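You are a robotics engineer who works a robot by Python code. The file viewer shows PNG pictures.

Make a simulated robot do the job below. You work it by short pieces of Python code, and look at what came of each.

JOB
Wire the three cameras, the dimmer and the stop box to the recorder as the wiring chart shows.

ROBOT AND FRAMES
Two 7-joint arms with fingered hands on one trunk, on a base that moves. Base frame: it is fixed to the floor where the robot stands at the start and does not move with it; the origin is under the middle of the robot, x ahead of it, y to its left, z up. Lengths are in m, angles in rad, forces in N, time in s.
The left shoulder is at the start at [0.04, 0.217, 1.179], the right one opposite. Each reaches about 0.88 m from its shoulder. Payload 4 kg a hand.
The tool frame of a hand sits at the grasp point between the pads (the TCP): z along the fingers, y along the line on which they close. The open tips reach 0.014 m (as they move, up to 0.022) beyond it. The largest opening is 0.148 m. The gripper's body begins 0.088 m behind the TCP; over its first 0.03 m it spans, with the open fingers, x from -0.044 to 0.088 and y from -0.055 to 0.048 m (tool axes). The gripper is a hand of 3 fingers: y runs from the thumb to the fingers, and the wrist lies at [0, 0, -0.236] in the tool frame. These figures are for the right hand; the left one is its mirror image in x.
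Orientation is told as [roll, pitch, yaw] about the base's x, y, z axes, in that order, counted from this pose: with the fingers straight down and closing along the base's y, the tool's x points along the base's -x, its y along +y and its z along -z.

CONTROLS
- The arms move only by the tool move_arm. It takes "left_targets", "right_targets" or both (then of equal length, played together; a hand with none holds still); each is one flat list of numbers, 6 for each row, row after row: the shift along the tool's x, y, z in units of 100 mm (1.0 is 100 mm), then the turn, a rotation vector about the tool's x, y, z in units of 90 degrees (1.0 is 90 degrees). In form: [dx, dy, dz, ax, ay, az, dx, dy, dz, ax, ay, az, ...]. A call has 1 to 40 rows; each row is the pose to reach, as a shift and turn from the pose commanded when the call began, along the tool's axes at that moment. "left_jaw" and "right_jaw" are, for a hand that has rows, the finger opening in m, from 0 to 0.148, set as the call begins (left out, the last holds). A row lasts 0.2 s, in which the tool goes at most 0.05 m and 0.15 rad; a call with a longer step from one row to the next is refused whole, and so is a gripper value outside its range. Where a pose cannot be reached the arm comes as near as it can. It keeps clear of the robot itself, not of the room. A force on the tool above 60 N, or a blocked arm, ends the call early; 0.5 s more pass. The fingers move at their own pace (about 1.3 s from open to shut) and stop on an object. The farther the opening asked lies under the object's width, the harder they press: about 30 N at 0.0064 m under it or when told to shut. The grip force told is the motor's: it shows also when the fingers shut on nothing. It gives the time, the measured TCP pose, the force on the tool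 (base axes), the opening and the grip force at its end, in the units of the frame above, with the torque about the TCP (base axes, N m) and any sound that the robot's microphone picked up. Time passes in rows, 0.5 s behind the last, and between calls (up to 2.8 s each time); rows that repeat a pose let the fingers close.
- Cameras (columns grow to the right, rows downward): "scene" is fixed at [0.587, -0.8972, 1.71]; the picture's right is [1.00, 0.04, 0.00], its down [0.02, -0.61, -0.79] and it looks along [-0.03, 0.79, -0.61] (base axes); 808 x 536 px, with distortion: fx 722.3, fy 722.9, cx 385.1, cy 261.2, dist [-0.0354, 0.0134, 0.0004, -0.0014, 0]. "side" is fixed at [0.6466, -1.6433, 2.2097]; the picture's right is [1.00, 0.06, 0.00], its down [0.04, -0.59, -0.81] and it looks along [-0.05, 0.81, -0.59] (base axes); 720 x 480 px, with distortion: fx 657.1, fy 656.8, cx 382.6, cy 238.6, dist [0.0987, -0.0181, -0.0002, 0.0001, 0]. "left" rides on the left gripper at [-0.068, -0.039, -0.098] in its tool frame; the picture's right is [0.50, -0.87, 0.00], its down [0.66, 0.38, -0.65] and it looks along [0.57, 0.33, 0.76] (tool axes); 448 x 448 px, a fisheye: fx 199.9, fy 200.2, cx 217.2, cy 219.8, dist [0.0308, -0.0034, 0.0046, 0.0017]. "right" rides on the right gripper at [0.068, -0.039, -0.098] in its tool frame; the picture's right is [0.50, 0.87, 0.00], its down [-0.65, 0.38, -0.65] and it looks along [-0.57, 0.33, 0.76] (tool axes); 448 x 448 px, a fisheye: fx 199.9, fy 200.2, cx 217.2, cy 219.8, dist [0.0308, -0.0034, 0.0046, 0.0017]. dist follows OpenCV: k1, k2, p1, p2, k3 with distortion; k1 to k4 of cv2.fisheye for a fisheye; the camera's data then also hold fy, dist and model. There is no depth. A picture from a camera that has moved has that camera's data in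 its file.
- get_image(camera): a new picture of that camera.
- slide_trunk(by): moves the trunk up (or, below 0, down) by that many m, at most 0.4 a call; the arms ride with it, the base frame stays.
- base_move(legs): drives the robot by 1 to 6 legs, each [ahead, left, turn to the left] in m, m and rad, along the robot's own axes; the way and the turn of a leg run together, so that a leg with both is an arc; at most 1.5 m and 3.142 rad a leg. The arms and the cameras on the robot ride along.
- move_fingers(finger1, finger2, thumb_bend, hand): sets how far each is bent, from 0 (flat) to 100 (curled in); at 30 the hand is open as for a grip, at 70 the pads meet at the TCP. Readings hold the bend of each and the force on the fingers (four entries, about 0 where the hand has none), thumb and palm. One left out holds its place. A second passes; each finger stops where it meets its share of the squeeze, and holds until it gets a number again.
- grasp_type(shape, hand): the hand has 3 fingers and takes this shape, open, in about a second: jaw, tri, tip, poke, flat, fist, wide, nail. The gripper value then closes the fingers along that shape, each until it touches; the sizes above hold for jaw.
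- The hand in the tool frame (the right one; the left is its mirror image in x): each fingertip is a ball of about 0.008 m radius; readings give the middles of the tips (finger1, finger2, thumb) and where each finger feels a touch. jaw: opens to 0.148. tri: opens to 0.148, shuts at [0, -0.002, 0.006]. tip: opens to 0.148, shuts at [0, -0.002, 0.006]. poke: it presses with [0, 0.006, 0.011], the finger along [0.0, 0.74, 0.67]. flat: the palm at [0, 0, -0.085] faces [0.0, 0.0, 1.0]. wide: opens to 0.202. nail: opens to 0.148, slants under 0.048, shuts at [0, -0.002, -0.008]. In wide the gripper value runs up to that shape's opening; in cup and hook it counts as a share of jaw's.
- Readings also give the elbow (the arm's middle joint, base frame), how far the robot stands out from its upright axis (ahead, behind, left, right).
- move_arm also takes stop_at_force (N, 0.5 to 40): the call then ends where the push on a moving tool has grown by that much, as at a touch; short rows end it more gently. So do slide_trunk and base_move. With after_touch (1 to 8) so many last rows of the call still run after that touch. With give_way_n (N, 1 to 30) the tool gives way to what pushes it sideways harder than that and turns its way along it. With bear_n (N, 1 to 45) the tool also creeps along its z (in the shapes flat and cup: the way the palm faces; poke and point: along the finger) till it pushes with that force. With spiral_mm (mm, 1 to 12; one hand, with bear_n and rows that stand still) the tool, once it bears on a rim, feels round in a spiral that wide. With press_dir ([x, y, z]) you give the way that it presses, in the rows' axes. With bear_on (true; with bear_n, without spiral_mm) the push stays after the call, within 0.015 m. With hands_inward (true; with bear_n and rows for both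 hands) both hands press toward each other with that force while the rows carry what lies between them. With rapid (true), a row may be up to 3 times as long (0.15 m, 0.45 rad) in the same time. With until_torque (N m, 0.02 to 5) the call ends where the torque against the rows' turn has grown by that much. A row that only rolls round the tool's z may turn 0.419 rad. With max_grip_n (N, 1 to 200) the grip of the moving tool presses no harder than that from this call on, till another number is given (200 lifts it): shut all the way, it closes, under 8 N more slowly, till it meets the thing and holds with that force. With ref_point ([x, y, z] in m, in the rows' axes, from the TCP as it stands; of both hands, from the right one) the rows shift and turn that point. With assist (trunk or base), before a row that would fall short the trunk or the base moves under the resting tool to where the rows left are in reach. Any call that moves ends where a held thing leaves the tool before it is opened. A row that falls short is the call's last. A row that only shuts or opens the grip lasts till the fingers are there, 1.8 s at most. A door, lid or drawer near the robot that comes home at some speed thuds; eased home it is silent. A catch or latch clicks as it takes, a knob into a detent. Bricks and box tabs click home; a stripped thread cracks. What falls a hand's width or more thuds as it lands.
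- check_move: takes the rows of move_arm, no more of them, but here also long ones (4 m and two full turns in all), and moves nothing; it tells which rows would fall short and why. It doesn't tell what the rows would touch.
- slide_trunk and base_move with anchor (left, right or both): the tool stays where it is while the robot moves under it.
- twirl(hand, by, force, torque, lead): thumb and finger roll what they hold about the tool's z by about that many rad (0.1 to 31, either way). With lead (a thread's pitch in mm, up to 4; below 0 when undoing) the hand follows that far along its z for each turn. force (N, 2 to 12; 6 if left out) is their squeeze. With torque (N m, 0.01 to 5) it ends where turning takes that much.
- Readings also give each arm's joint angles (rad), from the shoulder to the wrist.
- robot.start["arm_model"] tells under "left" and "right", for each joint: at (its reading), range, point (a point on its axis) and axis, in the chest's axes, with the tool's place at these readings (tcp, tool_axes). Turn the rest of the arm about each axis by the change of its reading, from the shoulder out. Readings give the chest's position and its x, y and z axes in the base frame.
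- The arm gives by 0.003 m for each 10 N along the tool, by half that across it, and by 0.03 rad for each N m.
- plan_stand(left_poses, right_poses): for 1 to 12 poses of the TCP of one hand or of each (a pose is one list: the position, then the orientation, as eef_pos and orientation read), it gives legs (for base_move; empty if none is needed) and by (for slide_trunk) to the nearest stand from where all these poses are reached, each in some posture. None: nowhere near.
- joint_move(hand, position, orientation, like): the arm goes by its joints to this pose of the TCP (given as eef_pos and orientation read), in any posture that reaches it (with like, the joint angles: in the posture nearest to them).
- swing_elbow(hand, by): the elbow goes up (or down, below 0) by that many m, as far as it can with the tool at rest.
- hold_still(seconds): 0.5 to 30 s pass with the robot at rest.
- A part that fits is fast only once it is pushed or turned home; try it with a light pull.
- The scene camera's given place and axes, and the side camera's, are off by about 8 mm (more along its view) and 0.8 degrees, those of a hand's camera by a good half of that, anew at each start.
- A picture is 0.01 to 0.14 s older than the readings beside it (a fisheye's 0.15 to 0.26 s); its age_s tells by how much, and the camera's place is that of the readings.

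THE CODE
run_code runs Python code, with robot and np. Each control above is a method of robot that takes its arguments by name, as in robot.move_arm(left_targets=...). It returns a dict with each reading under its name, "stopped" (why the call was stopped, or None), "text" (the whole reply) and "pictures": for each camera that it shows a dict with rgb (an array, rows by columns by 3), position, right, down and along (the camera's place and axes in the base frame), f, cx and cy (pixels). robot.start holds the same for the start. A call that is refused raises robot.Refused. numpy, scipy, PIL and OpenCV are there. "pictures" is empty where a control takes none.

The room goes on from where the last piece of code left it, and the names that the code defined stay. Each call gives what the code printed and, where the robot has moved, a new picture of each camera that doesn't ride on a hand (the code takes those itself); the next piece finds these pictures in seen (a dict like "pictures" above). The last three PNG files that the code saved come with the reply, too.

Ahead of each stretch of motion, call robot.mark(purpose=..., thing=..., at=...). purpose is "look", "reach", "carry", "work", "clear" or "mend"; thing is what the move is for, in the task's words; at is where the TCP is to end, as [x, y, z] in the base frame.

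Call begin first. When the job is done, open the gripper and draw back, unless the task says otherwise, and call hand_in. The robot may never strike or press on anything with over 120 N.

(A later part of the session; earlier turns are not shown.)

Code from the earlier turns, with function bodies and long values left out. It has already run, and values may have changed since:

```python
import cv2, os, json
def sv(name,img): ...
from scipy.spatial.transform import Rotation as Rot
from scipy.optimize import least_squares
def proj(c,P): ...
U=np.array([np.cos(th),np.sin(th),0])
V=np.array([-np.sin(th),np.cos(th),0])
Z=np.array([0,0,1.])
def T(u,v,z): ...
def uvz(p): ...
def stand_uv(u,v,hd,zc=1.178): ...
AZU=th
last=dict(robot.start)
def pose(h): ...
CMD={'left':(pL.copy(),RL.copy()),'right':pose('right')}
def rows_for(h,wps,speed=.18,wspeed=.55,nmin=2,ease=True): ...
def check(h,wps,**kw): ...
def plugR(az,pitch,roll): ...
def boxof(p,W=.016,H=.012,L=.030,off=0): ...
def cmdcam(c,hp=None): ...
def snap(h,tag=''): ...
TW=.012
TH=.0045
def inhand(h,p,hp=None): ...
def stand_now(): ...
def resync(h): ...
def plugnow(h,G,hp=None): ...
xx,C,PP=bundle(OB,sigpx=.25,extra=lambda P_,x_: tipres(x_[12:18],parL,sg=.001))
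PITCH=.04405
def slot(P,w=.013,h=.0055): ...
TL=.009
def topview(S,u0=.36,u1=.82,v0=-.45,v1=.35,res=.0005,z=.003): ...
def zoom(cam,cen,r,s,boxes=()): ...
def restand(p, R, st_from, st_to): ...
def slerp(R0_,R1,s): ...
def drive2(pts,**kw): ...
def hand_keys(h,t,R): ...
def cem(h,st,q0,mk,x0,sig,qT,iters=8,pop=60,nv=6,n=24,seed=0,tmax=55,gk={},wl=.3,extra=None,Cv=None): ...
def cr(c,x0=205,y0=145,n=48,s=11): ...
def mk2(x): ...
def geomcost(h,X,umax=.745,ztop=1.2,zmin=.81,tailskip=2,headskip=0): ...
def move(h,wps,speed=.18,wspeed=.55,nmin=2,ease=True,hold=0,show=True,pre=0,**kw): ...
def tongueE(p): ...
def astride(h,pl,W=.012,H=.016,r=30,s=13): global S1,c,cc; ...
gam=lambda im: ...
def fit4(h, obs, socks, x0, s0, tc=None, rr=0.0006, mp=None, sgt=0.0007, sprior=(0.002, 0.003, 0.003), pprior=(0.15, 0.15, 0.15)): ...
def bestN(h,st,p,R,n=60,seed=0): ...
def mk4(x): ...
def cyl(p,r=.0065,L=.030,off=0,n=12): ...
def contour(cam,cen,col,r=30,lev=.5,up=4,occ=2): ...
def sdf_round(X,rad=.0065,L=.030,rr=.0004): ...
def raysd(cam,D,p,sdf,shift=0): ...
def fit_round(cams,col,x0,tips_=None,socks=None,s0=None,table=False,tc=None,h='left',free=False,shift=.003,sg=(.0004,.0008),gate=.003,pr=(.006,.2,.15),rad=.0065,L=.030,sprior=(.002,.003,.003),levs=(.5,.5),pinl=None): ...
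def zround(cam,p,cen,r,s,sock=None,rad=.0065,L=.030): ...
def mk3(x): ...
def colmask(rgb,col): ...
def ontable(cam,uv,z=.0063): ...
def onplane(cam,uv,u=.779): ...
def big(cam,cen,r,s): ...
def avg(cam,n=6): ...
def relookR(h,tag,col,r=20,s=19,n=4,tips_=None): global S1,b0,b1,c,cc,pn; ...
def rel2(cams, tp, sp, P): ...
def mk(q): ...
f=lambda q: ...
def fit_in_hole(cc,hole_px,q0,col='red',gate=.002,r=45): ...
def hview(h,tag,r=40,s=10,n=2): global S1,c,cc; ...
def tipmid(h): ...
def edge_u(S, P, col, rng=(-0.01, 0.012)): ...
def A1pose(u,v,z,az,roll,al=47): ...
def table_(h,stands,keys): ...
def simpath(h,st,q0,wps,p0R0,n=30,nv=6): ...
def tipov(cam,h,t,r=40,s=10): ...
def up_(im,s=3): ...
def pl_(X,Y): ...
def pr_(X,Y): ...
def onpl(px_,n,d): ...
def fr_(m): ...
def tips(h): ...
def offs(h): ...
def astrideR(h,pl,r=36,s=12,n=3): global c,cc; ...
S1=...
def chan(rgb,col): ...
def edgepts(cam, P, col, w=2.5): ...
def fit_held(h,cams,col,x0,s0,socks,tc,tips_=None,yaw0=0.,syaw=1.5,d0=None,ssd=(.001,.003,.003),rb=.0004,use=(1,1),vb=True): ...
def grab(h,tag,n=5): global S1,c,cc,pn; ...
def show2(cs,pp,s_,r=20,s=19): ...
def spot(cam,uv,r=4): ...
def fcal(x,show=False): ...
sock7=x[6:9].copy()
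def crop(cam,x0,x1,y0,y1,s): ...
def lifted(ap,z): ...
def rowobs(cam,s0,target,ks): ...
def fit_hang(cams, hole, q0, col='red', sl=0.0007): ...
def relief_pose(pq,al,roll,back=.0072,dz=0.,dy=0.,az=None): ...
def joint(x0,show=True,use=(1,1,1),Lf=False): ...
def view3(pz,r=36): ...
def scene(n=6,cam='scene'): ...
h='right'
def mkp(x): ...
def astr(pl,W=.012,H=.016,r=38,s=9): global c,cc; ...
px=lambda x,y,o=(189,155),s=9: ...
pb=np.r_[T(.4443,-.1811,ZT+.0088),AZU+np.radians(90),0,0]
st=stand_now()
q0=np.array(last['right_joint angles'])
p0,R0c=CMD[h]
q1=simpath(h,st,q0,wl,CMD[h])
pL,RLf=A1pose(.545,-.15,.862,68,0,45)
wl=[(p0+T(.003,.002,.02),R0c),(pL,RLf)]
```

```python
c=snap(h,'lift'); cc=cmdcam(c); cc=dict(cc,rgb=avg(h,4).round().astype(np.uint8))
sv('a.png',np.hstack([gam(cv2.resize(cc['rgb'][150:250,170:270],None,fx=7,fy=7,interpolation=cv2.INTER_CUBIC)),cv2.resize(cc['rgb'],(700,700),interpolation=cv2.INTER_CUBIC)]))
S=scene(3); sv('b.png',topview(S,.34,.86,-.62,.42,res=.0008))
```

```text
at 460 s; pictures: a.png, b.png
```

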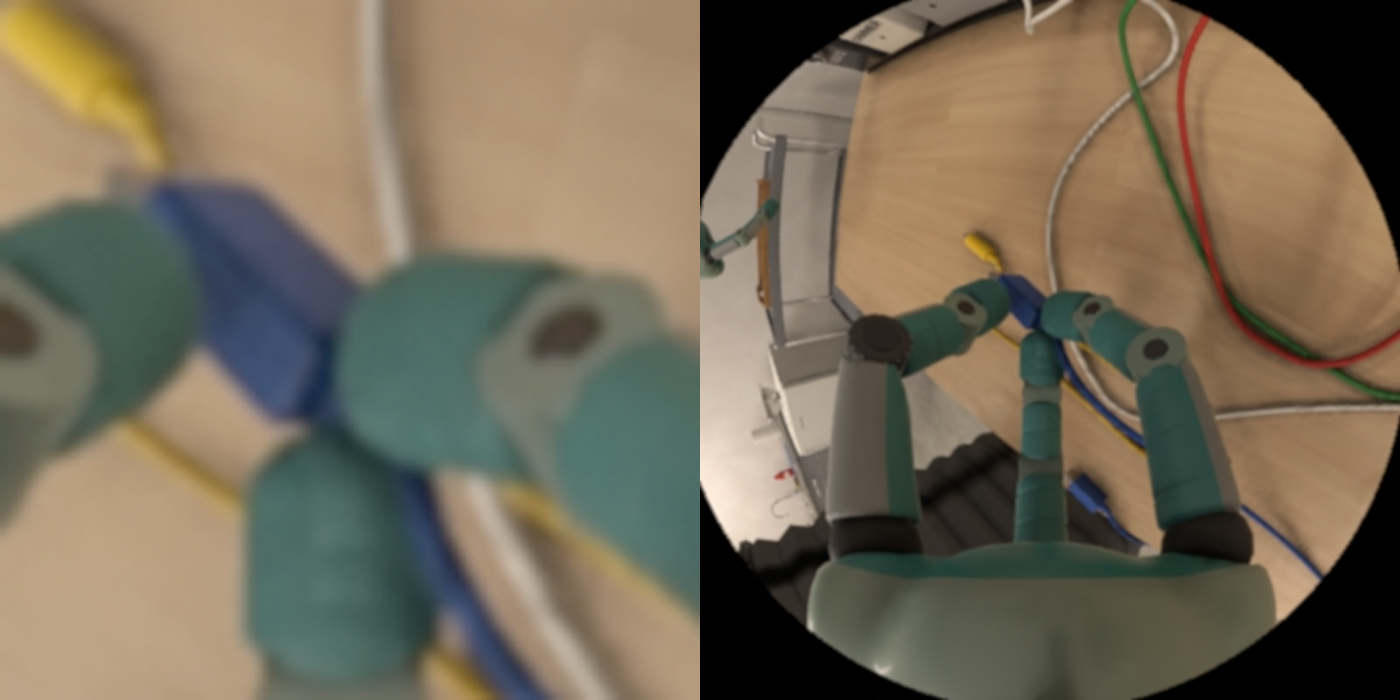

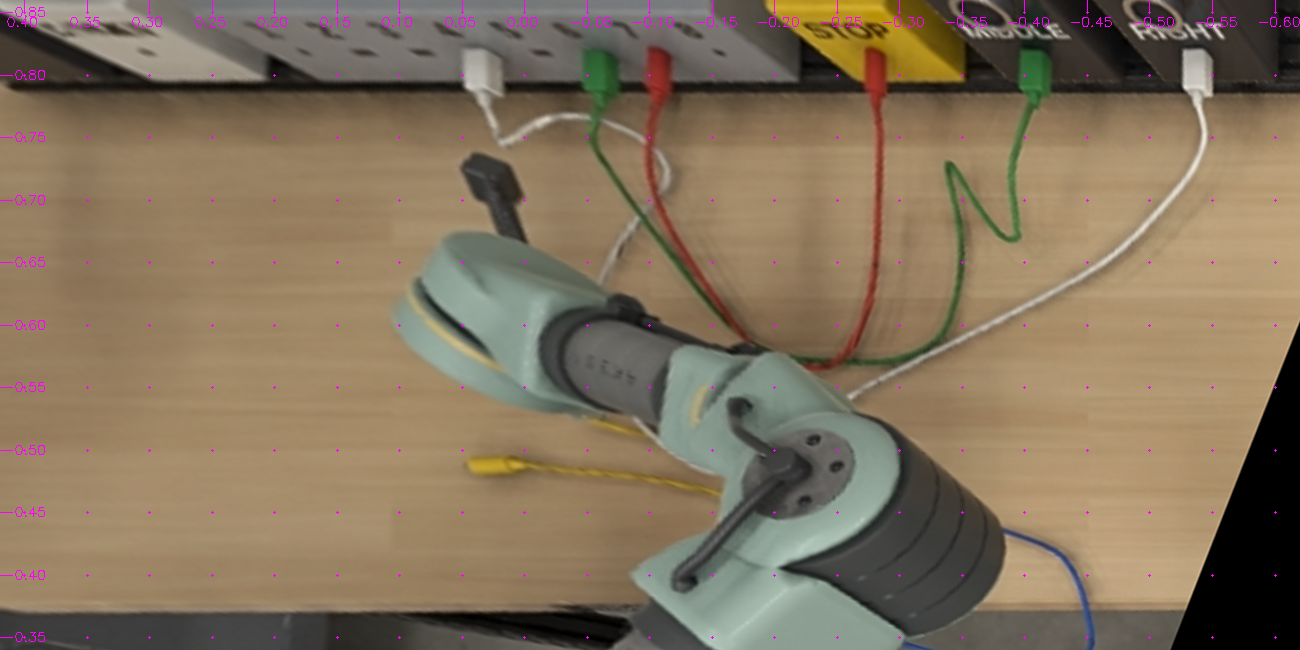

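```python
sv('a.png',gam(cv2.resize(S['rgb'][330:536,230:450],None,fx=5,fy=5,interpolation=cv2.INTER_CUBIC)))
sv('b.png',gam(topview(cc,.30,.62,-.45,.05,res=.0005,z=.008)))
S2=scene(3,'side'); sv('c.png',gam(cv2.resize(S2['rgb'][260:420,270:430],None,fx=6,fy=6,interpolation=cv2.INTER_CUBIC)))
```

```text
at 460 s; pictures: a.png, b.png, c.png
```

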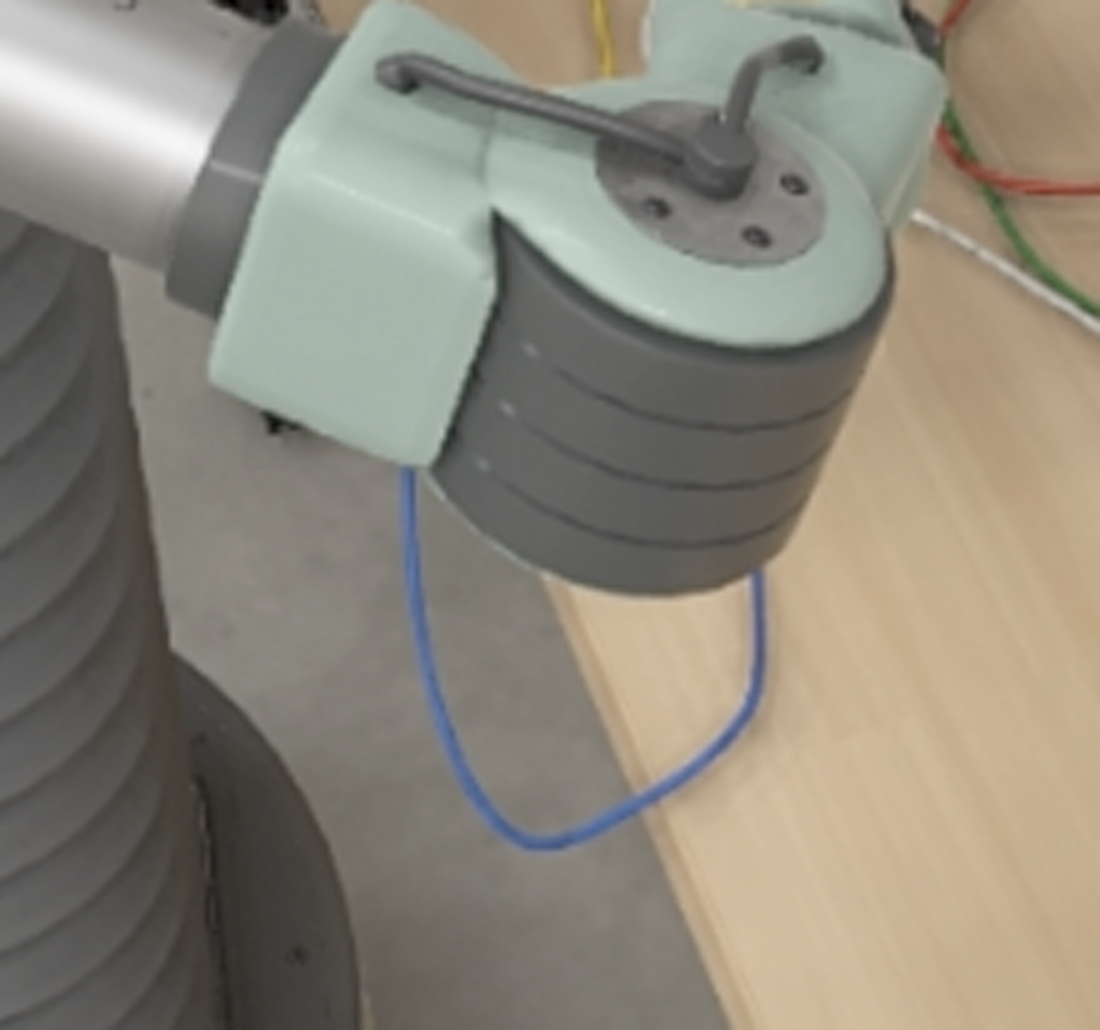

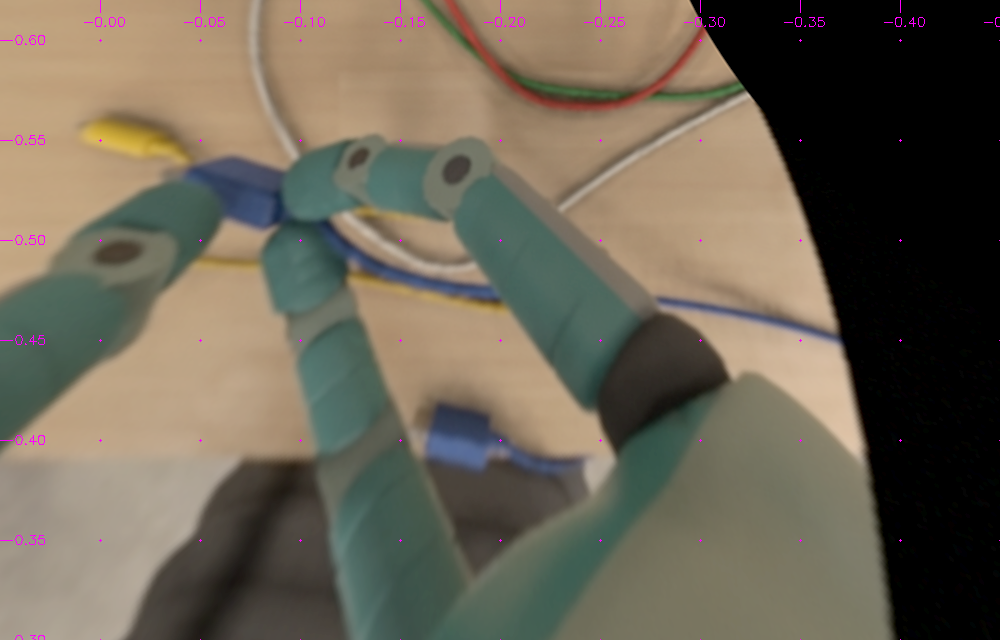

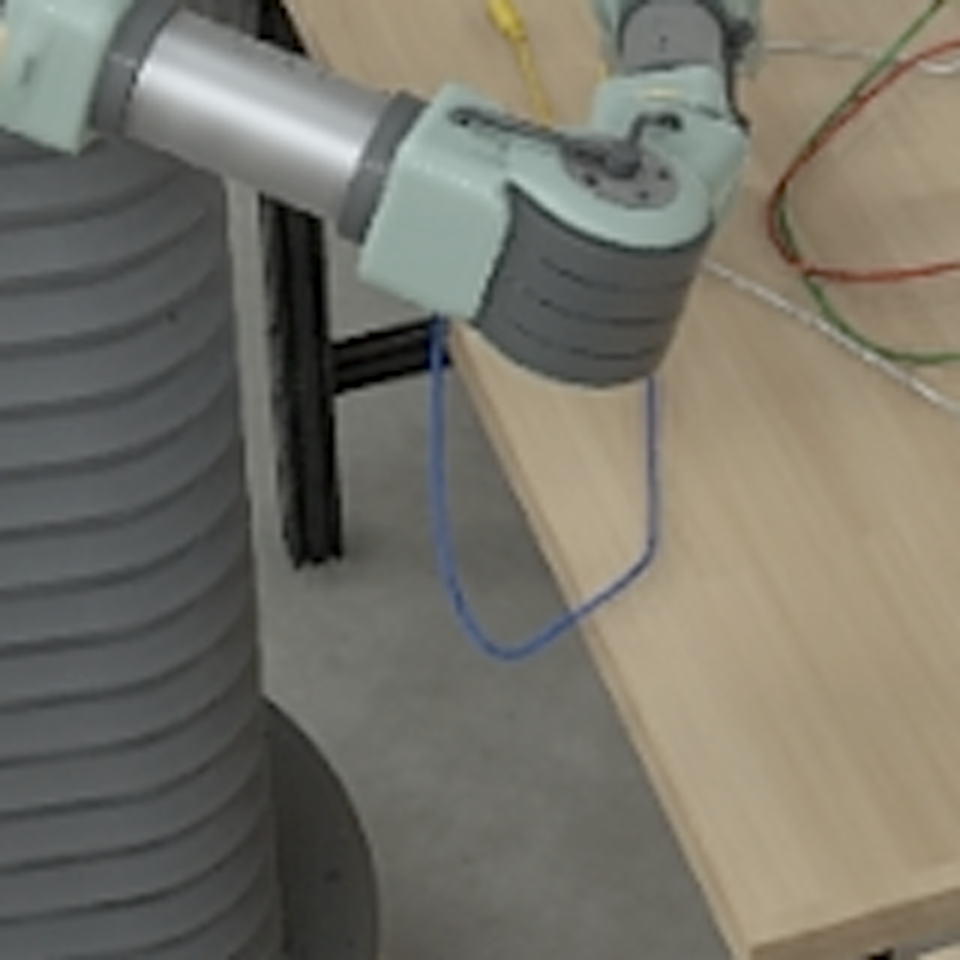

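```python
st=stand_now(); q0=np.array(last['right_joint angles'])
s1=stand_uv(.07,.24,.45,st[3]); sts=[tuple(np.array(st)+(np.array(s1)-np.array(st))*k) for k in(.25,.5,.75,1)]
q2=simpath(h,st,q0,[restand(pL,RLf,s_,st) for s_ in sts],(pL,RLf))
p3,R3=A1pose(.78-.047-.028,-.0024,.836,0,-89,45)
def mk3(x):
    o=[]
    for s,xx in((.33,x[:6]),(.68,x[6:12])):
        o.append((pL+(p3-pL)*s+T(*xx[:3])+Z*.025,Rot.from_rotvec(xx[3:]).as_matrix()@slerp(RLf,R3,s)))
    return o+[(p3,R3)]
def ex3(x):
    o=mk3(x); P=np.array([uvz(p) for p,R in o[:2]])
    return 300*np.sum(np.clip(.56-P[:,0],0,None)**2+np.clip(P[:,2]-.93,0,None)**2+np.clip(-.16-P[:,1],0,None)**2+np.clip(P[:,1]-.02,0,None)**2)
gk=dict(umax=.765,ztop=.90,zmin=.79,headskip=0,tailskip=3)
for qT in(np.array([0.83,0.27,-1.43,1.2,0.24,-2.24,-2.0]),):
    xb,mu,Cv=cem(h,s1,q2,mk3,np.zeros(12),[.03,.03,.02,.35,.35,.35]*2,qT,iters=14,pop=60,nv=8,n=28,tmax=70,gk=gk,extra=ex3)
    print(xb.round(3),[uvz(p).round(3) for p,R in mk3(xb)]); simpath(h,s1,q2,mk3(xb),CMD[h],nv=14)
```

```text
end [ 1.1   1.39 -1.47  1.53 -1.09  1.08 -1.73] sign [1 1 1 1 1 1] step 0.04 min|q6| [0.71 0.75 0.63 0.74 0.74 0.64] margin [0.58 0.58 0.58 0.58 0.58 0.58] err 0.0000 T 2.9
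13 best 1.49 flip 1.00 step 0.10 L 3.8 popflip 1.00
[ 0.035 -0.01  -0.047  0.352 -0.178  0.128 -0.004 -0.067  0.001  0.122 -0.179  0.075] [array([ 0.633, -0.109,  0.837]), array([ 0.65 , -0.111,  0.873]), array([0.705, 0.005, 0.836])]
  end [ 0.82  0.31 -1.43  1.29  0.27 -2.31 -1.99] sign [-1 -1 -1 -1 -1 -1 -1 -1 -1 -1 -1 -1 -1 -1] step 0.11 min|q6| [0.01 0.01 0.01 0.01 0.01 0.01 0.01 0.01 0.01 0.01 0.01 0.01 0.01 0.01] margin [0.47 0.47 0.47 0.47 0.47 0.47 0.47 0.47 0.47 0.47 0.47 0.47 0.47 0.47] err 0.0001 T 3.8
at 460 s; pictures: none, as the robot has not moved
```

```python
robot.mark(purpose='carry',thing='blue lead plug to port 3',at=[float(a) for a in pL])
r=drive2([(.07,.24,.45)],anchor='right')
print(r['stopped']); print(r['text'][:600])
resync('right'); print(uvz(CMD['right'][0]),uvz(pose('right')[0]),uvz(pL),Rot.from_matrix(CMD['right'][1]@RLf.T).as_rotvec().round(3)); tips(h); offs(h); print(np.round(last['right_joint angles'],2))
```

```text
t 467.5 left uvz [0.4656 0.7042 0.9382] F [ 0.4 -0.8 -0.6] w 0.1153 gf 0.1 q [ 1.09  1.63 -1.25  2.26  1.43 -1.19 -1.74]
t 467.5 right uvz [ 0.5441 -0.1499  0.8695] F [ 0.1  0.1 -0.3] w 0.0143 gf 5.9 q [ 1.09  1.39 -1.45  1.53 -1.09  1.08 -1.72]
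base [0.0682 0.2442] 0.454
None
clock: 467.5
left_eef_pos: [0.1453, 0.8316, 0.9382]
left_orientation: [-0.529, 0.142, 2.286]
left_contact_force: [0.7, -0.6, -0.6]
left_torque: [0.01, -0.01, -0.01]
left_grip_width: 0.1153
left_gripper_force: 0.1
left_shape: fingers
left_bend: [62.0, 62.0, 17.0]
left_finger forces: [0.0, 0.0, 0.0, 0.0, 0.1, 0.0]
left_fingertips: [[-0.0202, 0.0122, 0.0064], [0.0205, 0.0106, 0.0055], [0.0, -0.1144, -0.0155]]
left_joint angles: [1.089, 1.63, -1.251, 2.258, 1.429, -1.194, -1.737]
left_elbow: [-0.2374, 0.7967, 1.1839]
right_eef_pos: [0.5587, 0.0801, 0.8695]
right_orientation: [-0.784, -0.005, -3.11
[ 0.5437 -0.1503  0.8693] [ 0.5441 -0.1499  0.8695] [ 0.5448 -0.1504  0.8695] [-0.001  0.004 -0.002]
bend [69.0, 68.0, 62.0] rho [0.0089 0.0104 0.0235] z [0.0072 0.0072 0.0064] ff [5.9, 5.0, 0.1, 0.0, 0.0, 0.0] sep 15.3 touch [[0.0029, 0.0072, 0.0081], [-0.0034, 0.0071, 0.0089], None]
tips [[7.3, 5.1, 7.2], [-7.9, 6.8, 7.2]] touch-centre [0.1 1.2 1.3] below axis 1.8 F [ 0.1  0.1 -0.3]
[ 1.09  1.39 -1.45  1.53 -1.09  1.08 -1.72]
at 468 s; pictures: scene, side
```

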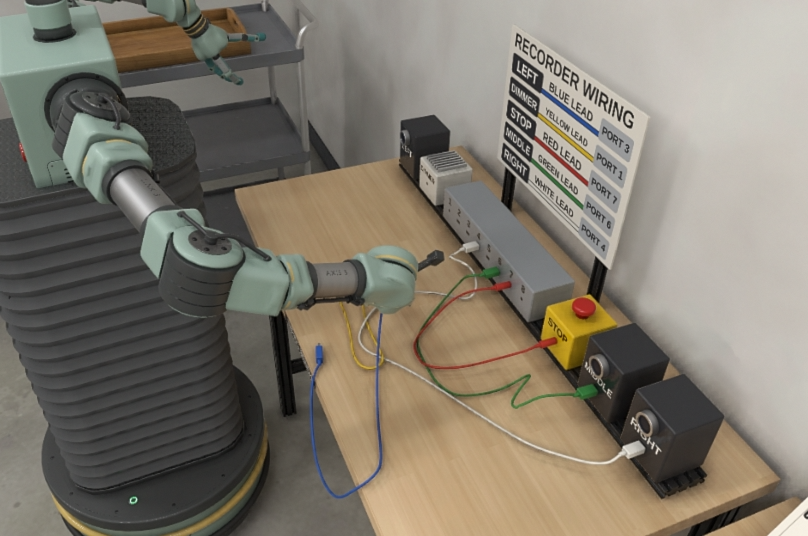

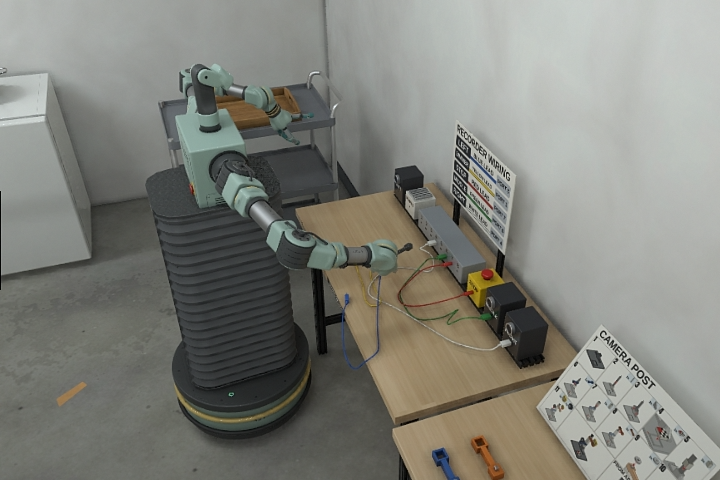

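```python
c=snap(h,'held'); cc=cmdcam(c); cc=dict(cc,rgb=avg(h,6).round().astype(np.uint8))
pt,Rt=CMD[h]; m=pt+Rt@np.mean(last['right_touch'][:2],0)
pg=np.r_[m+plugR(AZU+np.radians(68),0,0)[:,0]*.022,AZU+np.radians(68),0,0]
cen=pg[:3]
sv('a.png',np.hstack([gam(zoom(cc,cen,28,12,[boxof(pg,.012,.016),tongueE(pg)])),gam(zoom(cc,cen,28,12))]))
```

```text
crop origin 179 163 scale 12 size 672 
crop origin 179 163 scale 12 size 672
at 468 s; pictures: a.png
```

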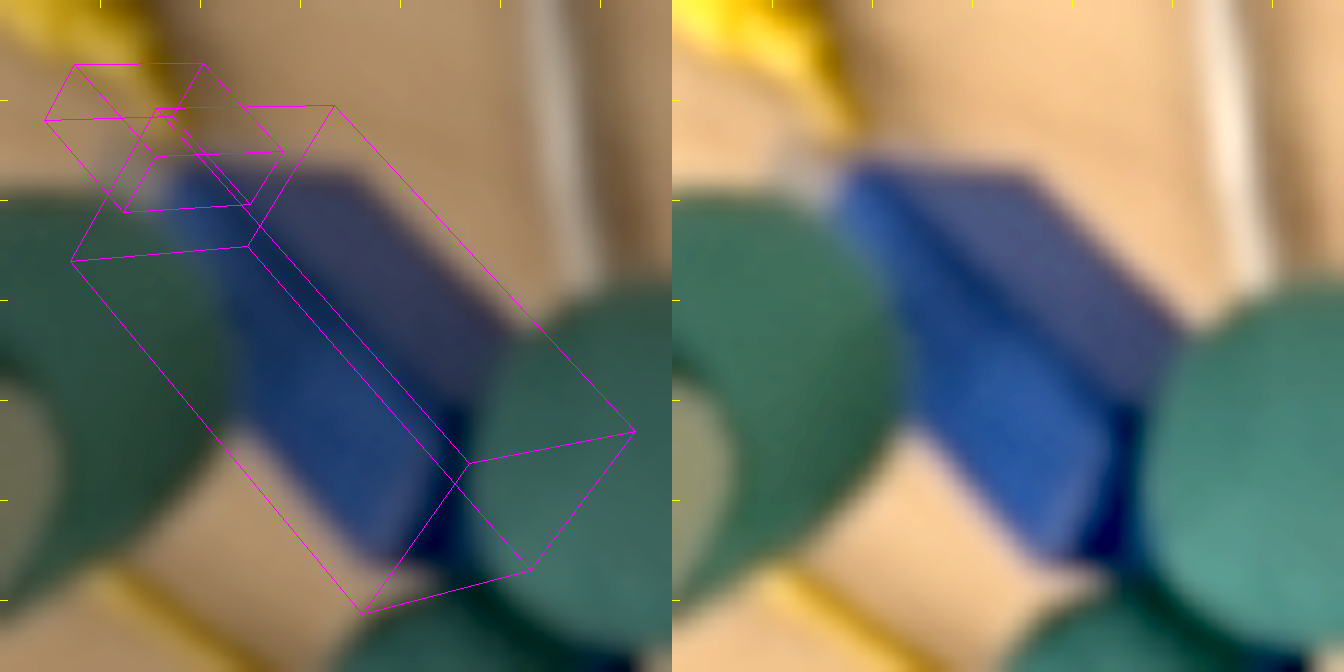

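```python
def fitb(obs,x0,m=None,W=.012,H=.016,L=.030,rr=.0006,sgm=.0007,scale=0,socks=None,s0=None,sprior=(.001,.002,.002),shift=.004,prior=(.006,.4),ret=False):
    # obs: [(cam,{corner: px},{(cornerA,cornerB): [px..]},sigma)]
    n=len(obs)-1
    def mp(k,s):
        if k[0]=='T':
            a,b=(TW/2-.0002,TH/2-.0002) if W>H else (TH/2-.0002,TW/2-.0002)
            return np.array([L/2+TL,a*{'L':1,'R':-1,'c':0}[k[1]],b*{'t':1,'b':-1,'c':0}[k[2]]])*s
        if k[0]=='S':
            a,b=(TW/2-.0002,TH/2-.0002) if W>H else (TH/2-.0002,TW/2-.0002)
            return np.array([L/2,a*{'L':1,'R':-1,'c':0}[k[1]],b*{'t':1,'b':-1,'c':0}[k[2]]])*s
        if k=='rel': return np.array([-L/2-.010,0,0])*s
        return np.array([(L/2-rr)*(1 if k[0]=='f' else -1),(W/2-rr)*(1 if k[1]=='L' else -1),(H/2-rr)*(1 if k[2]=='t' else -1)])*s
    def f(p):
        R=plugR(*p[3:6]); r=[]; s=1+p[6]
        for i,(cam,o,ed,sg) in enumerate(obs):
            d=p[7+3*i:10+3*i] if i else 0
            if o: r.append(((proj(cam,[p[:3]+d+R@mp(k,s) for k in o])-np.array(list(o.values())))/sg).ravel())
            for (a,b),pts in ed.items():
                A,B=proj(cam,[p[:3]+d+R@mp(a,s),p[:3]+d+R@mp(b,s)]); t=(B-A)/np.linalg.norm(B-A); r.append((np.array(pts)-A)@np.array([-t[1],t[0]])/sg)
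            if socks and socks[i] is not None: r.append((proj(cam,p[7:10]+d)[0]-socks[i])/(.2 if i==0 else .3))
        r.append(p[10:]/shift); r.append((p[:6]-x0)/np.r_[[prior[0]]*3,[prior[1]]*3]); r.append([p[6]/(scale or 1e-5)])
        r.append(np.array([(p[7:10]-(s0 if s0 is not None else 0))@a for a in(U,V,Z)])/sprior)
        if m is not None: e=(m-p[:3])@R; r.append([e[1]/sgm,e[2]/sgm,(e[0]+.021)/.002])
        return np.concatenate(r)
    so=least_squares(f,np.r_[x0,0,s0 if s0 is not None else np.zeros(3),np.zeros(3*n)],x_scale=[.001]*3+[.05]*4+[.001]*(3+3*n)); p=so.x; Cv=np.linalg.inv(so.jac.T@so.jac); R=plugR(*p[3:6])
    print('centre',uvz(p[:3]),'az %.1f pitch %.1f roll %.1f'%tuple(np.degrees(p[3:6]-[AZU,0,0])),'sd',np.degrees(np.sqrt(np.diag(Cv))[3:6]).round(1),'scale %.3f'%(1+p[6]),'rms %.2f'%np.sqrt(np.mean(so.fun**2)),'pinch',None if m is None else ((m-p[:3])@R*1e3).round(1))
    if s0 is not None:
        g=lambda p:np.array([(p[:3]+plugR(*p[3:6])[:,0]*(L/2+TL)*(1+p[6])-p[7:10])@a for a in(U,V,Z)]); Jg=np.array([(g(p+1e-6*e)-g(p))/1e-6 for e in np.eye(len(p))]).T
        print('tip-sock',(g(p)*1e3).round(1),'sd',(np.sqrt(np.diag(Jg@Cv@Jg.T))*1e3).round(2),'sock',uvz(p[7:10]),'shift',(p[10:]*1e3).round(1))
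    if ret: return p[:6],p[7:10],[dict(o[0],position=o[0]['position']-(p[7+3*i:10+3*i] if i else 0)) for i,o in enumerate(obs)]
    return p[:6]
px=lambda x,y,o=(179,163),s=12:(o[0]+x/s-.5,o[1]+y/s-.5)
o={'fRt':px(176,166),'fRb':px(357,171),'bRt':px(441,410),'bLt':px(370,565),'TRt':px(116,135)}
ed={('fLt','bLt'):[px(243,428)],('fRb','bRb'):[px(518,330)]}
for sc in(0,.05):
    pq=fitb([(cc,o,ed,.5)],pg,m,scale=sc)
pq=fitb([(cc,o,ed,.5)],pg,m)
sv('a.png',np.hstack([gam(zoom(cc,cen,28,12,[boxof(pq,.012,.016),tongueE(pq)])),gam(zoom(cc,cen,28,12))]))
```

```text
centre [ 0.5497 -0.1265  0.8533] az 78.4 pitch -10.4 roll 0.7 sd [0.6 0.7 1.4] scale 1.000 rms 0.72 pinch [-24.1   1.2   0.6]
centre [ 0.55   -0.1268  0.854 ] az 77.6 pitch -9.4 roll 0.0 sd [0.9 1.  1.6] scale 0.971 rms 0.66 pinch [-23.7   1.3   0.4]
centre [ 0.5497 -0.1265  0.8533] az 78.4 pitch -10.4 roll 0.7 sd [0.6 0.7 1.4] scale 1.000 rms 0.72 pinch [-24.1   1.2   0.6]
crop origin 179 163 scale 12 size 672 
crop origin 179 163 scale 12 size 672
at 468 s; pictures: a.png
```

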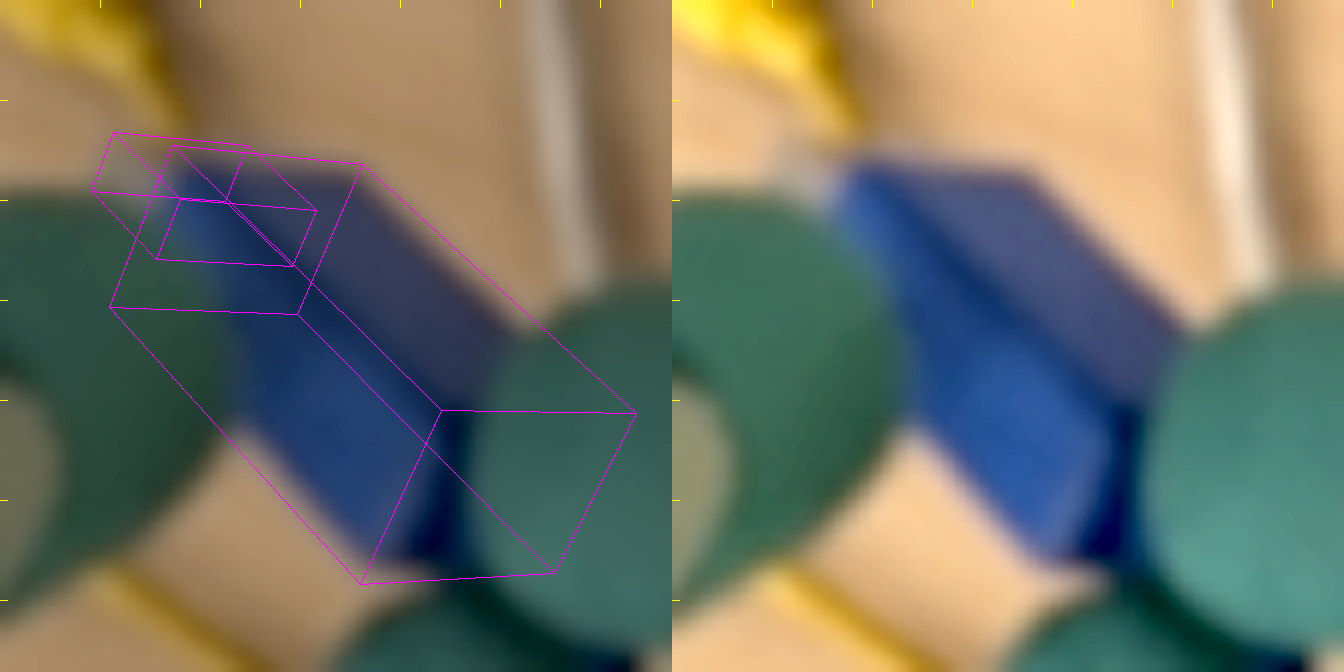

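```python
st=stand_now(); q0=np.array(last['right_joint angles']); pL,RLf=CMD[h]
p3,R3=A1pose(.78-.048-.028,-.0024,.839,0,-88,51)
def ex3(x):
    o=mk3(x); P=np.array([uvz(p) for p,R in o[:2]])
    return 300*np.sum(np.clip(.56-P[:,0],0,None)**2+np.clip(P[:,0]-.67,0,None)**2+np.clip(P[:,2]-.92,0,None)**2+4*np.clip(.87-P[:,2],0,None)**2+np.clip(-.15-P[:,1],0,None)**2+np.clip(P[:,1]-.02,0,None)**2)
qT=np.array([0.83,0.27,-1.43,1.2,0.24,-2.2,-2.0])
xb,mu,Cv=cem(h,st,q0,mk3,xb,[.02,.03,.02,.2,.2,.2]*2,qT,iters=14,pop=60,nv=8,n=28,tmax=70,gk=gk,extra=ex3)
print(xb.round(3),[uvz(p).round(3) for p,R in mk3(xb)]); simpath(h,st,q0,mk3(xb),CMD[h],nv=14)
X=rows_for(h,mk3(xb),speed=.12,wspeed=.45); P=pL+X[:,:3]@RLf.T/10; Rr=RLf@Rot.from_rotvec(X[:,3:]*np.pi/2).as_matrix()
G=inhand(h,pq)
for i in range(0,len(X),2):
    pn=plugnow(h,G,(P[i],Rr[i])); K,rr_=hand_keys(h,P[i],Rr[i]); print(i,uvz(P[i]).round(3),np.degrees(pn[3:]-[AZU,0,0]).round(0),'min z %.3f'%(K[:,2]-rr_).min())
print(check(h,mk3(xb),speed=.12,wspeed=.45)[:200])
```

```text
13 best 1.48 flip 1.00 step 0.10 L 3.8 popflip 1.00
[ 0.059 -0.015 -0.011  0.394 -0.215  0.067 -0.011 -0.048  0.006  0.131 -0.156  0.038] [array([ 0.655, -0.114,  0.873]), array([ 0.641, -0.093,  0.88 ]), array([0.703, 0.005, 0.839])]
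  end [ 0.82  0.38 -1.46  1.4   0.21 -2.23 -2.04] sign [-1 -1 -1 -1 -1 -1 -1 -1 -1 -1 -1 -1 -1 -1] step 0.12 min|q6| [0.02 0.02 0.02 0.02 0.02 0.02 0.02 0.02 0.02 0.02 0.02 0.02 0.02 0.02] margin [0.41 0.41 0.41 0.41 0.41 0.41 0.41 0.41 0.41 0.41 0.41 0.41 0.41 0.41] err 0.0000 T 3.8
0 [ 0.556 -0.147  0.87 ] [77. -9. -2.] min z 0.849
2 [ 0.585 -0.139  0.87 ] [ 72.  -6. -10.] min z 0.853
4 [ 0.618 -0.13   0.871] [ 67.  -4. -19.] min z 0.846
6 [ 0.645 -0.12   0.872] [ 61.  -2. -28.] min z 0.838
8 [ 0.655 -0.113  0.874] [ 54.  -0. -36.] min z 0.832
10 [ 0.652 -0.107  0.876] [ 46.  -3. -43.] min z 0.831
12 [ 0.645 -0.101  0.877] [ 36.  -8. -51.] min z 0.831
14 [ 0.641 -0.095  0.879] [ 25. -13. -61.] min z 0.832
16 [ 0.647 -0.082  0.878] [ 16. -14. -70.] min z 0.827
18 [ 0.665 -0.053  0.866] [  7. -13. -78.] min z 0.813
20 [ 0.685 -0.021  0.851] [  1. -12. -85.] min z 0.796
22 [0.703 0.005 0.839] [ -4. -10. -89.] min z 0.782
every row is in reach
right fingertips at the last pose, as now bent (base frame): [[0.647, 0.28, 0.848], [0.647, 0.279, 0.832], [0.654, 0.308, 0.84]]
at 468 s; pictures: scene, side
```

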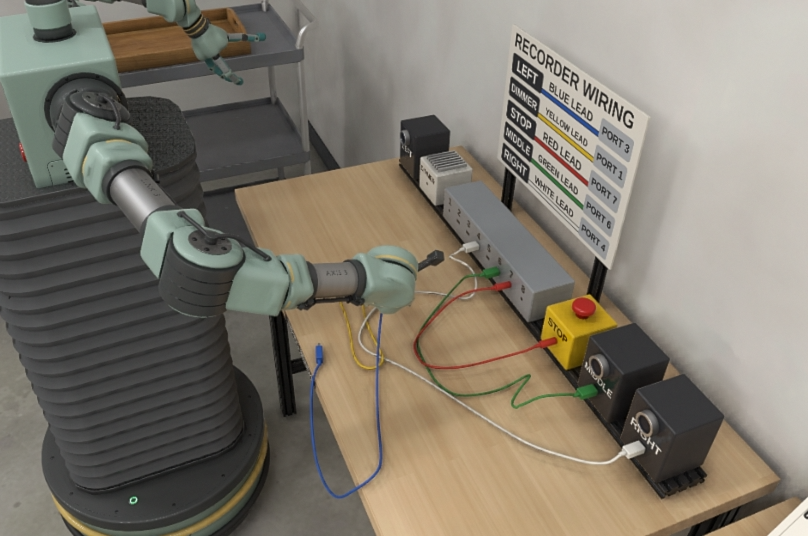

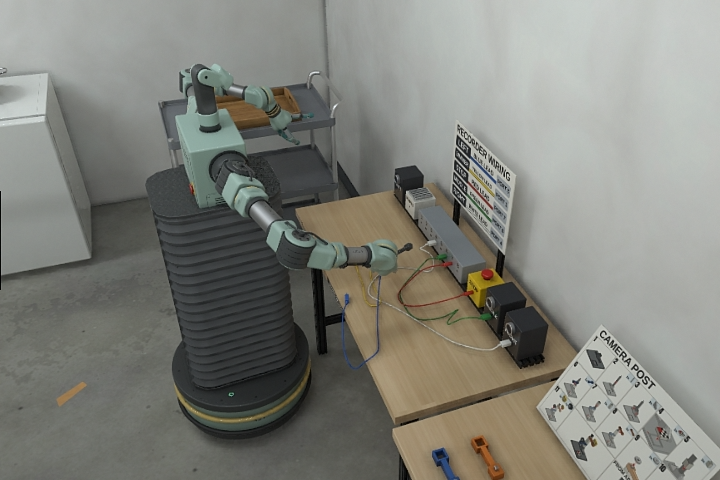

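```python
w=mk3(xb); p3b=p3+T(-.004,.0,.008)
w=[w[0],(w[1][0]+T(0,.0,.003),w[1][1]),(p3b,R3)]
simpath(h,st,q0,w,CMD[h],nv=12)
robot.mark(purpose='carry',thing='blue lead plug to port 3',at=[float(a) for a in p3b])
r=move(h,w,speed=.12,wspeed=.45,hold=3); tips(h); offs(h); print(r['stopped'])
```

```text
end [ 0.81  0.4  -1.44  1.45  0.22 -2.26 -2.05] sign [-1 -1 -1 -1 -1 -1 -1 -1 -1 -1 -1 -1] step 0.20 min|q6| [0.02 0.03 0.02 0.03 0.02 0.04 0.02 0.03 0.02 0.02 0.02 0.02] margin [0.41 0.41 0.41 0.41 0.41 0.41 0.41 0.41 0.41 0.41 0.41 0.41] err 0.0005 T 3.8
t 472.8 right uvz [0.6974 0.0056 0.8483] F [-0.3 -0.3 -1.3] w 0.0136 gf 5.2 q [ 0.83  0.4  -1.46  1.46  0.24 -2.28 -2.01]
  rows 26 err mm [-1.4  0.6  1. ] rot [ 0.003 -0.002  0.003]
bend [69.0, 68.0, 62.0] rho [0.0089 0.0104 0.0235] z [0.0072 0.0072 0.0064] ff [5.1, 4.6, 0.0, 0.0, 0.0, 0.1] sep 15.3 touch [[0.0022, 0.007, 0.008], [-0.0022, 0.0082, 0.0091], None]
tips [[7.3, 5.1, 7.2], [-7.9, 6.8, 7.2]] touch-centre [0.3 1.7 1.4] below axis 2.1 F [-0.3 -0.3 -1.3]
None
at 473 s; pictures: scene, side
```

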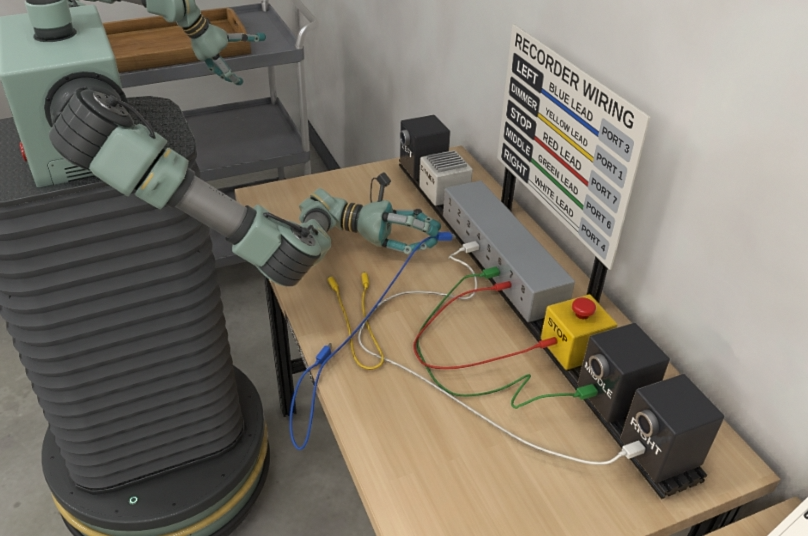

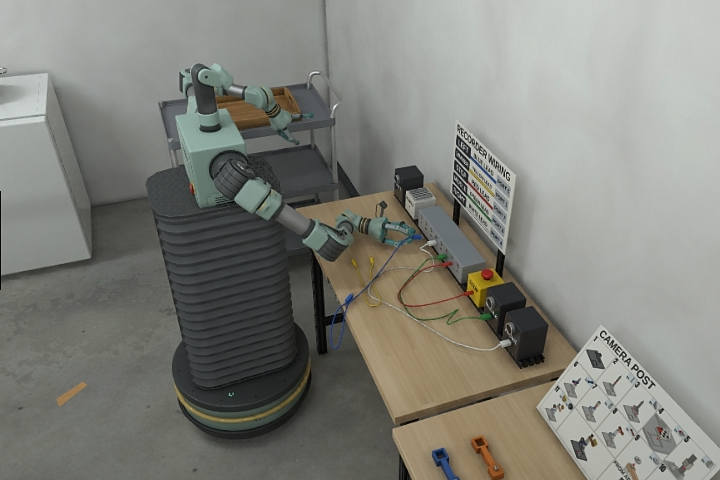

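```python
sock=sock7+4*PITCH*V
def both(tag,n=5):
    global c,cc,S1
    c=snap(h,tag); cc=cmdcam(c); cc=dict(cc,rgb=avg(h,n).round().astype(np.uint8)); S1=dict(C['S'],rgb=avg('scene',n).round().astype(np.uint8))
both('p3 pre'); cA=cc; SA=S1
pn=plugnow(h,G); bx=[boxof(pn,.012,.016),tongueE(pn),slot(sock)]
cen=pn[:3]+.02*U
sv('a.png',np.hstack([gam(zoom(cc,cen,42,8,bx)),gam(zoom(cc,cen,42,8))]))
sv('b.png',np.hstack([gam(zoom(S1,cen,28,12,bx)),gam(zoom(S1,cen,28,12))]))
sv('c.png',cv2.resize(cc['rgb'],None,fx=2,fy=2,interpolation=cv2.INTER_CUBIC))
```

```text
crop origin 153 133 scale 8 size 672 
crop origin 153 133 scale 8 size 672 
crop origin 425 204 scale 12 size 672 
crop origin 425 204 scale 12 size 672
at 473 s; pictures: a.png, b.png, c.png
```

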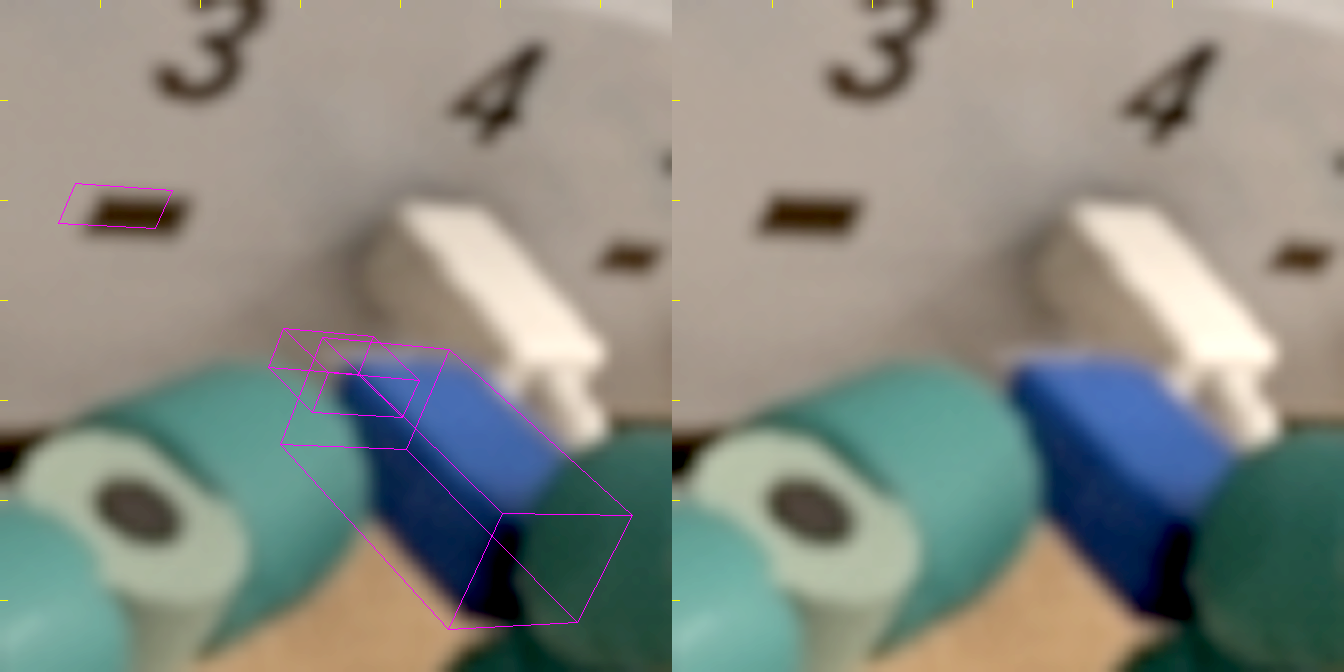

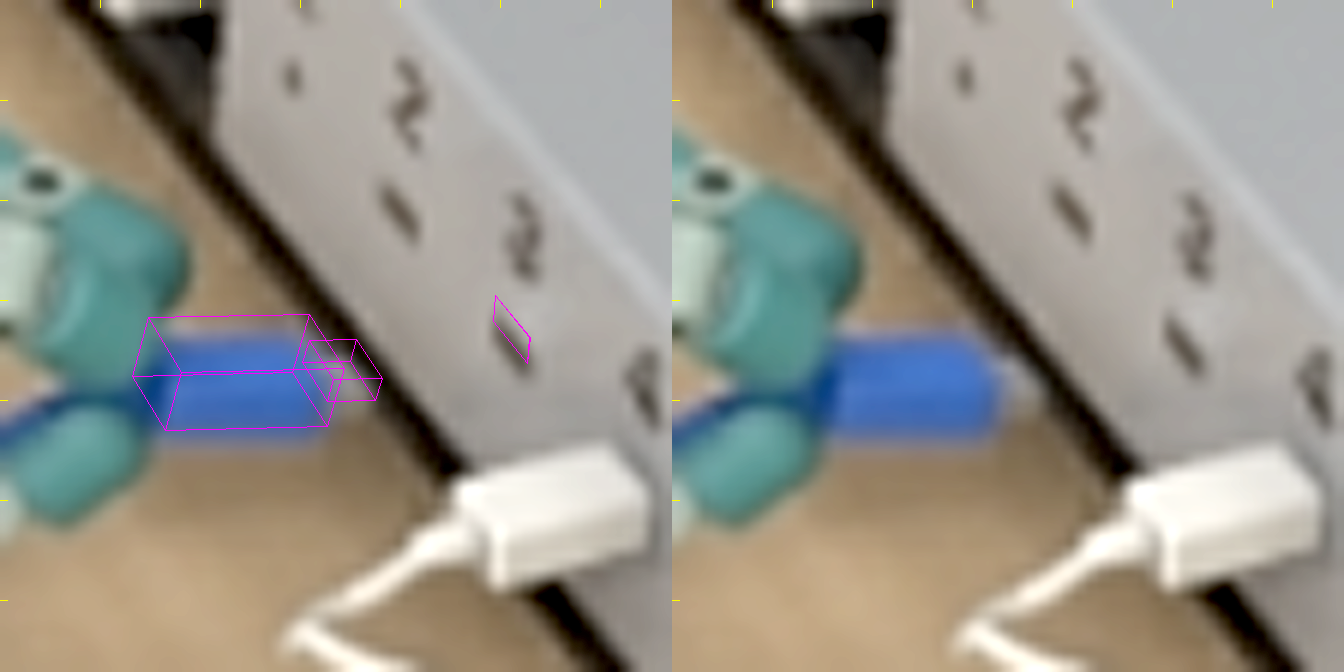

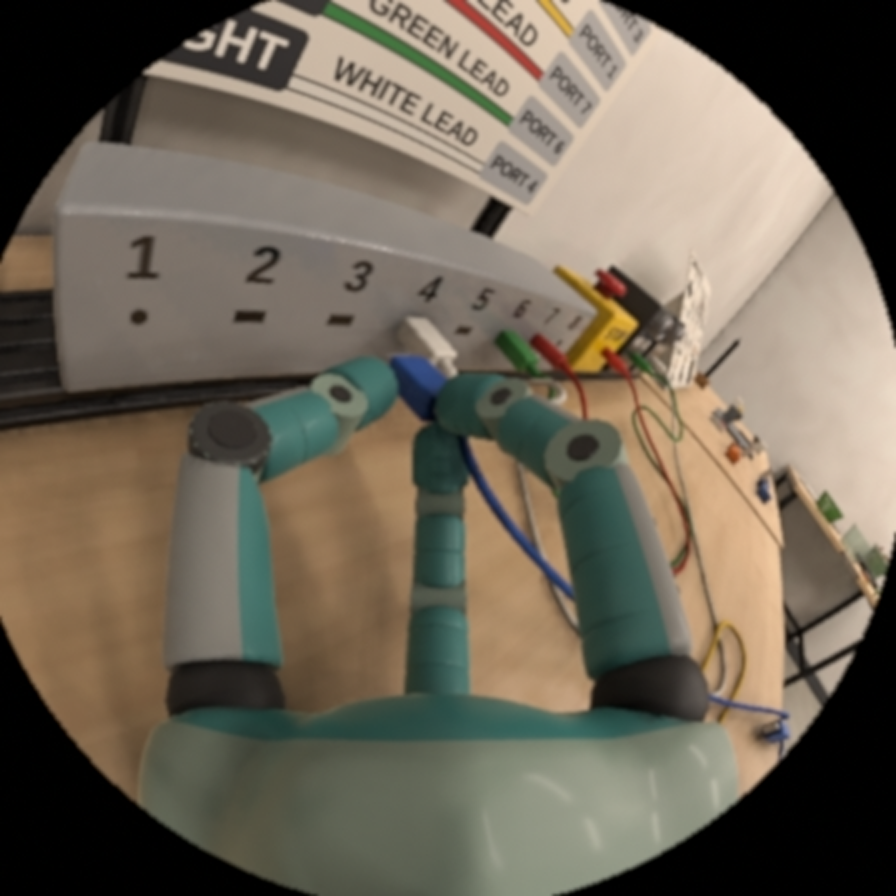

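```python
sv('a.png',gam(cv2.resize(S1['rgb'][310:460,270:390],None,fx=7,fy=7,interpolation=cv2.INTER_CUBIC)))
S2=scene(6,'side'); sv('b.png',gam(cv2.resize(S2['rgb'][270:360,315:390],None,fx=11,fy=11,interpolation=cv2.INTER_CUBIC)))
sv('c.png',np.hstack([gam(cv2.resize(cc['rgb'][330:400,350:410],None,fx=10,fy=10,interpolation=cv2.INTER_CUBIC)),cv2.resize(topview(S1,.33,.50,-.26,-.09,res=.00025,z=.004),(700,700))]))
```

```text
at 473 s; pictures: a.png, b.png, c.png
```

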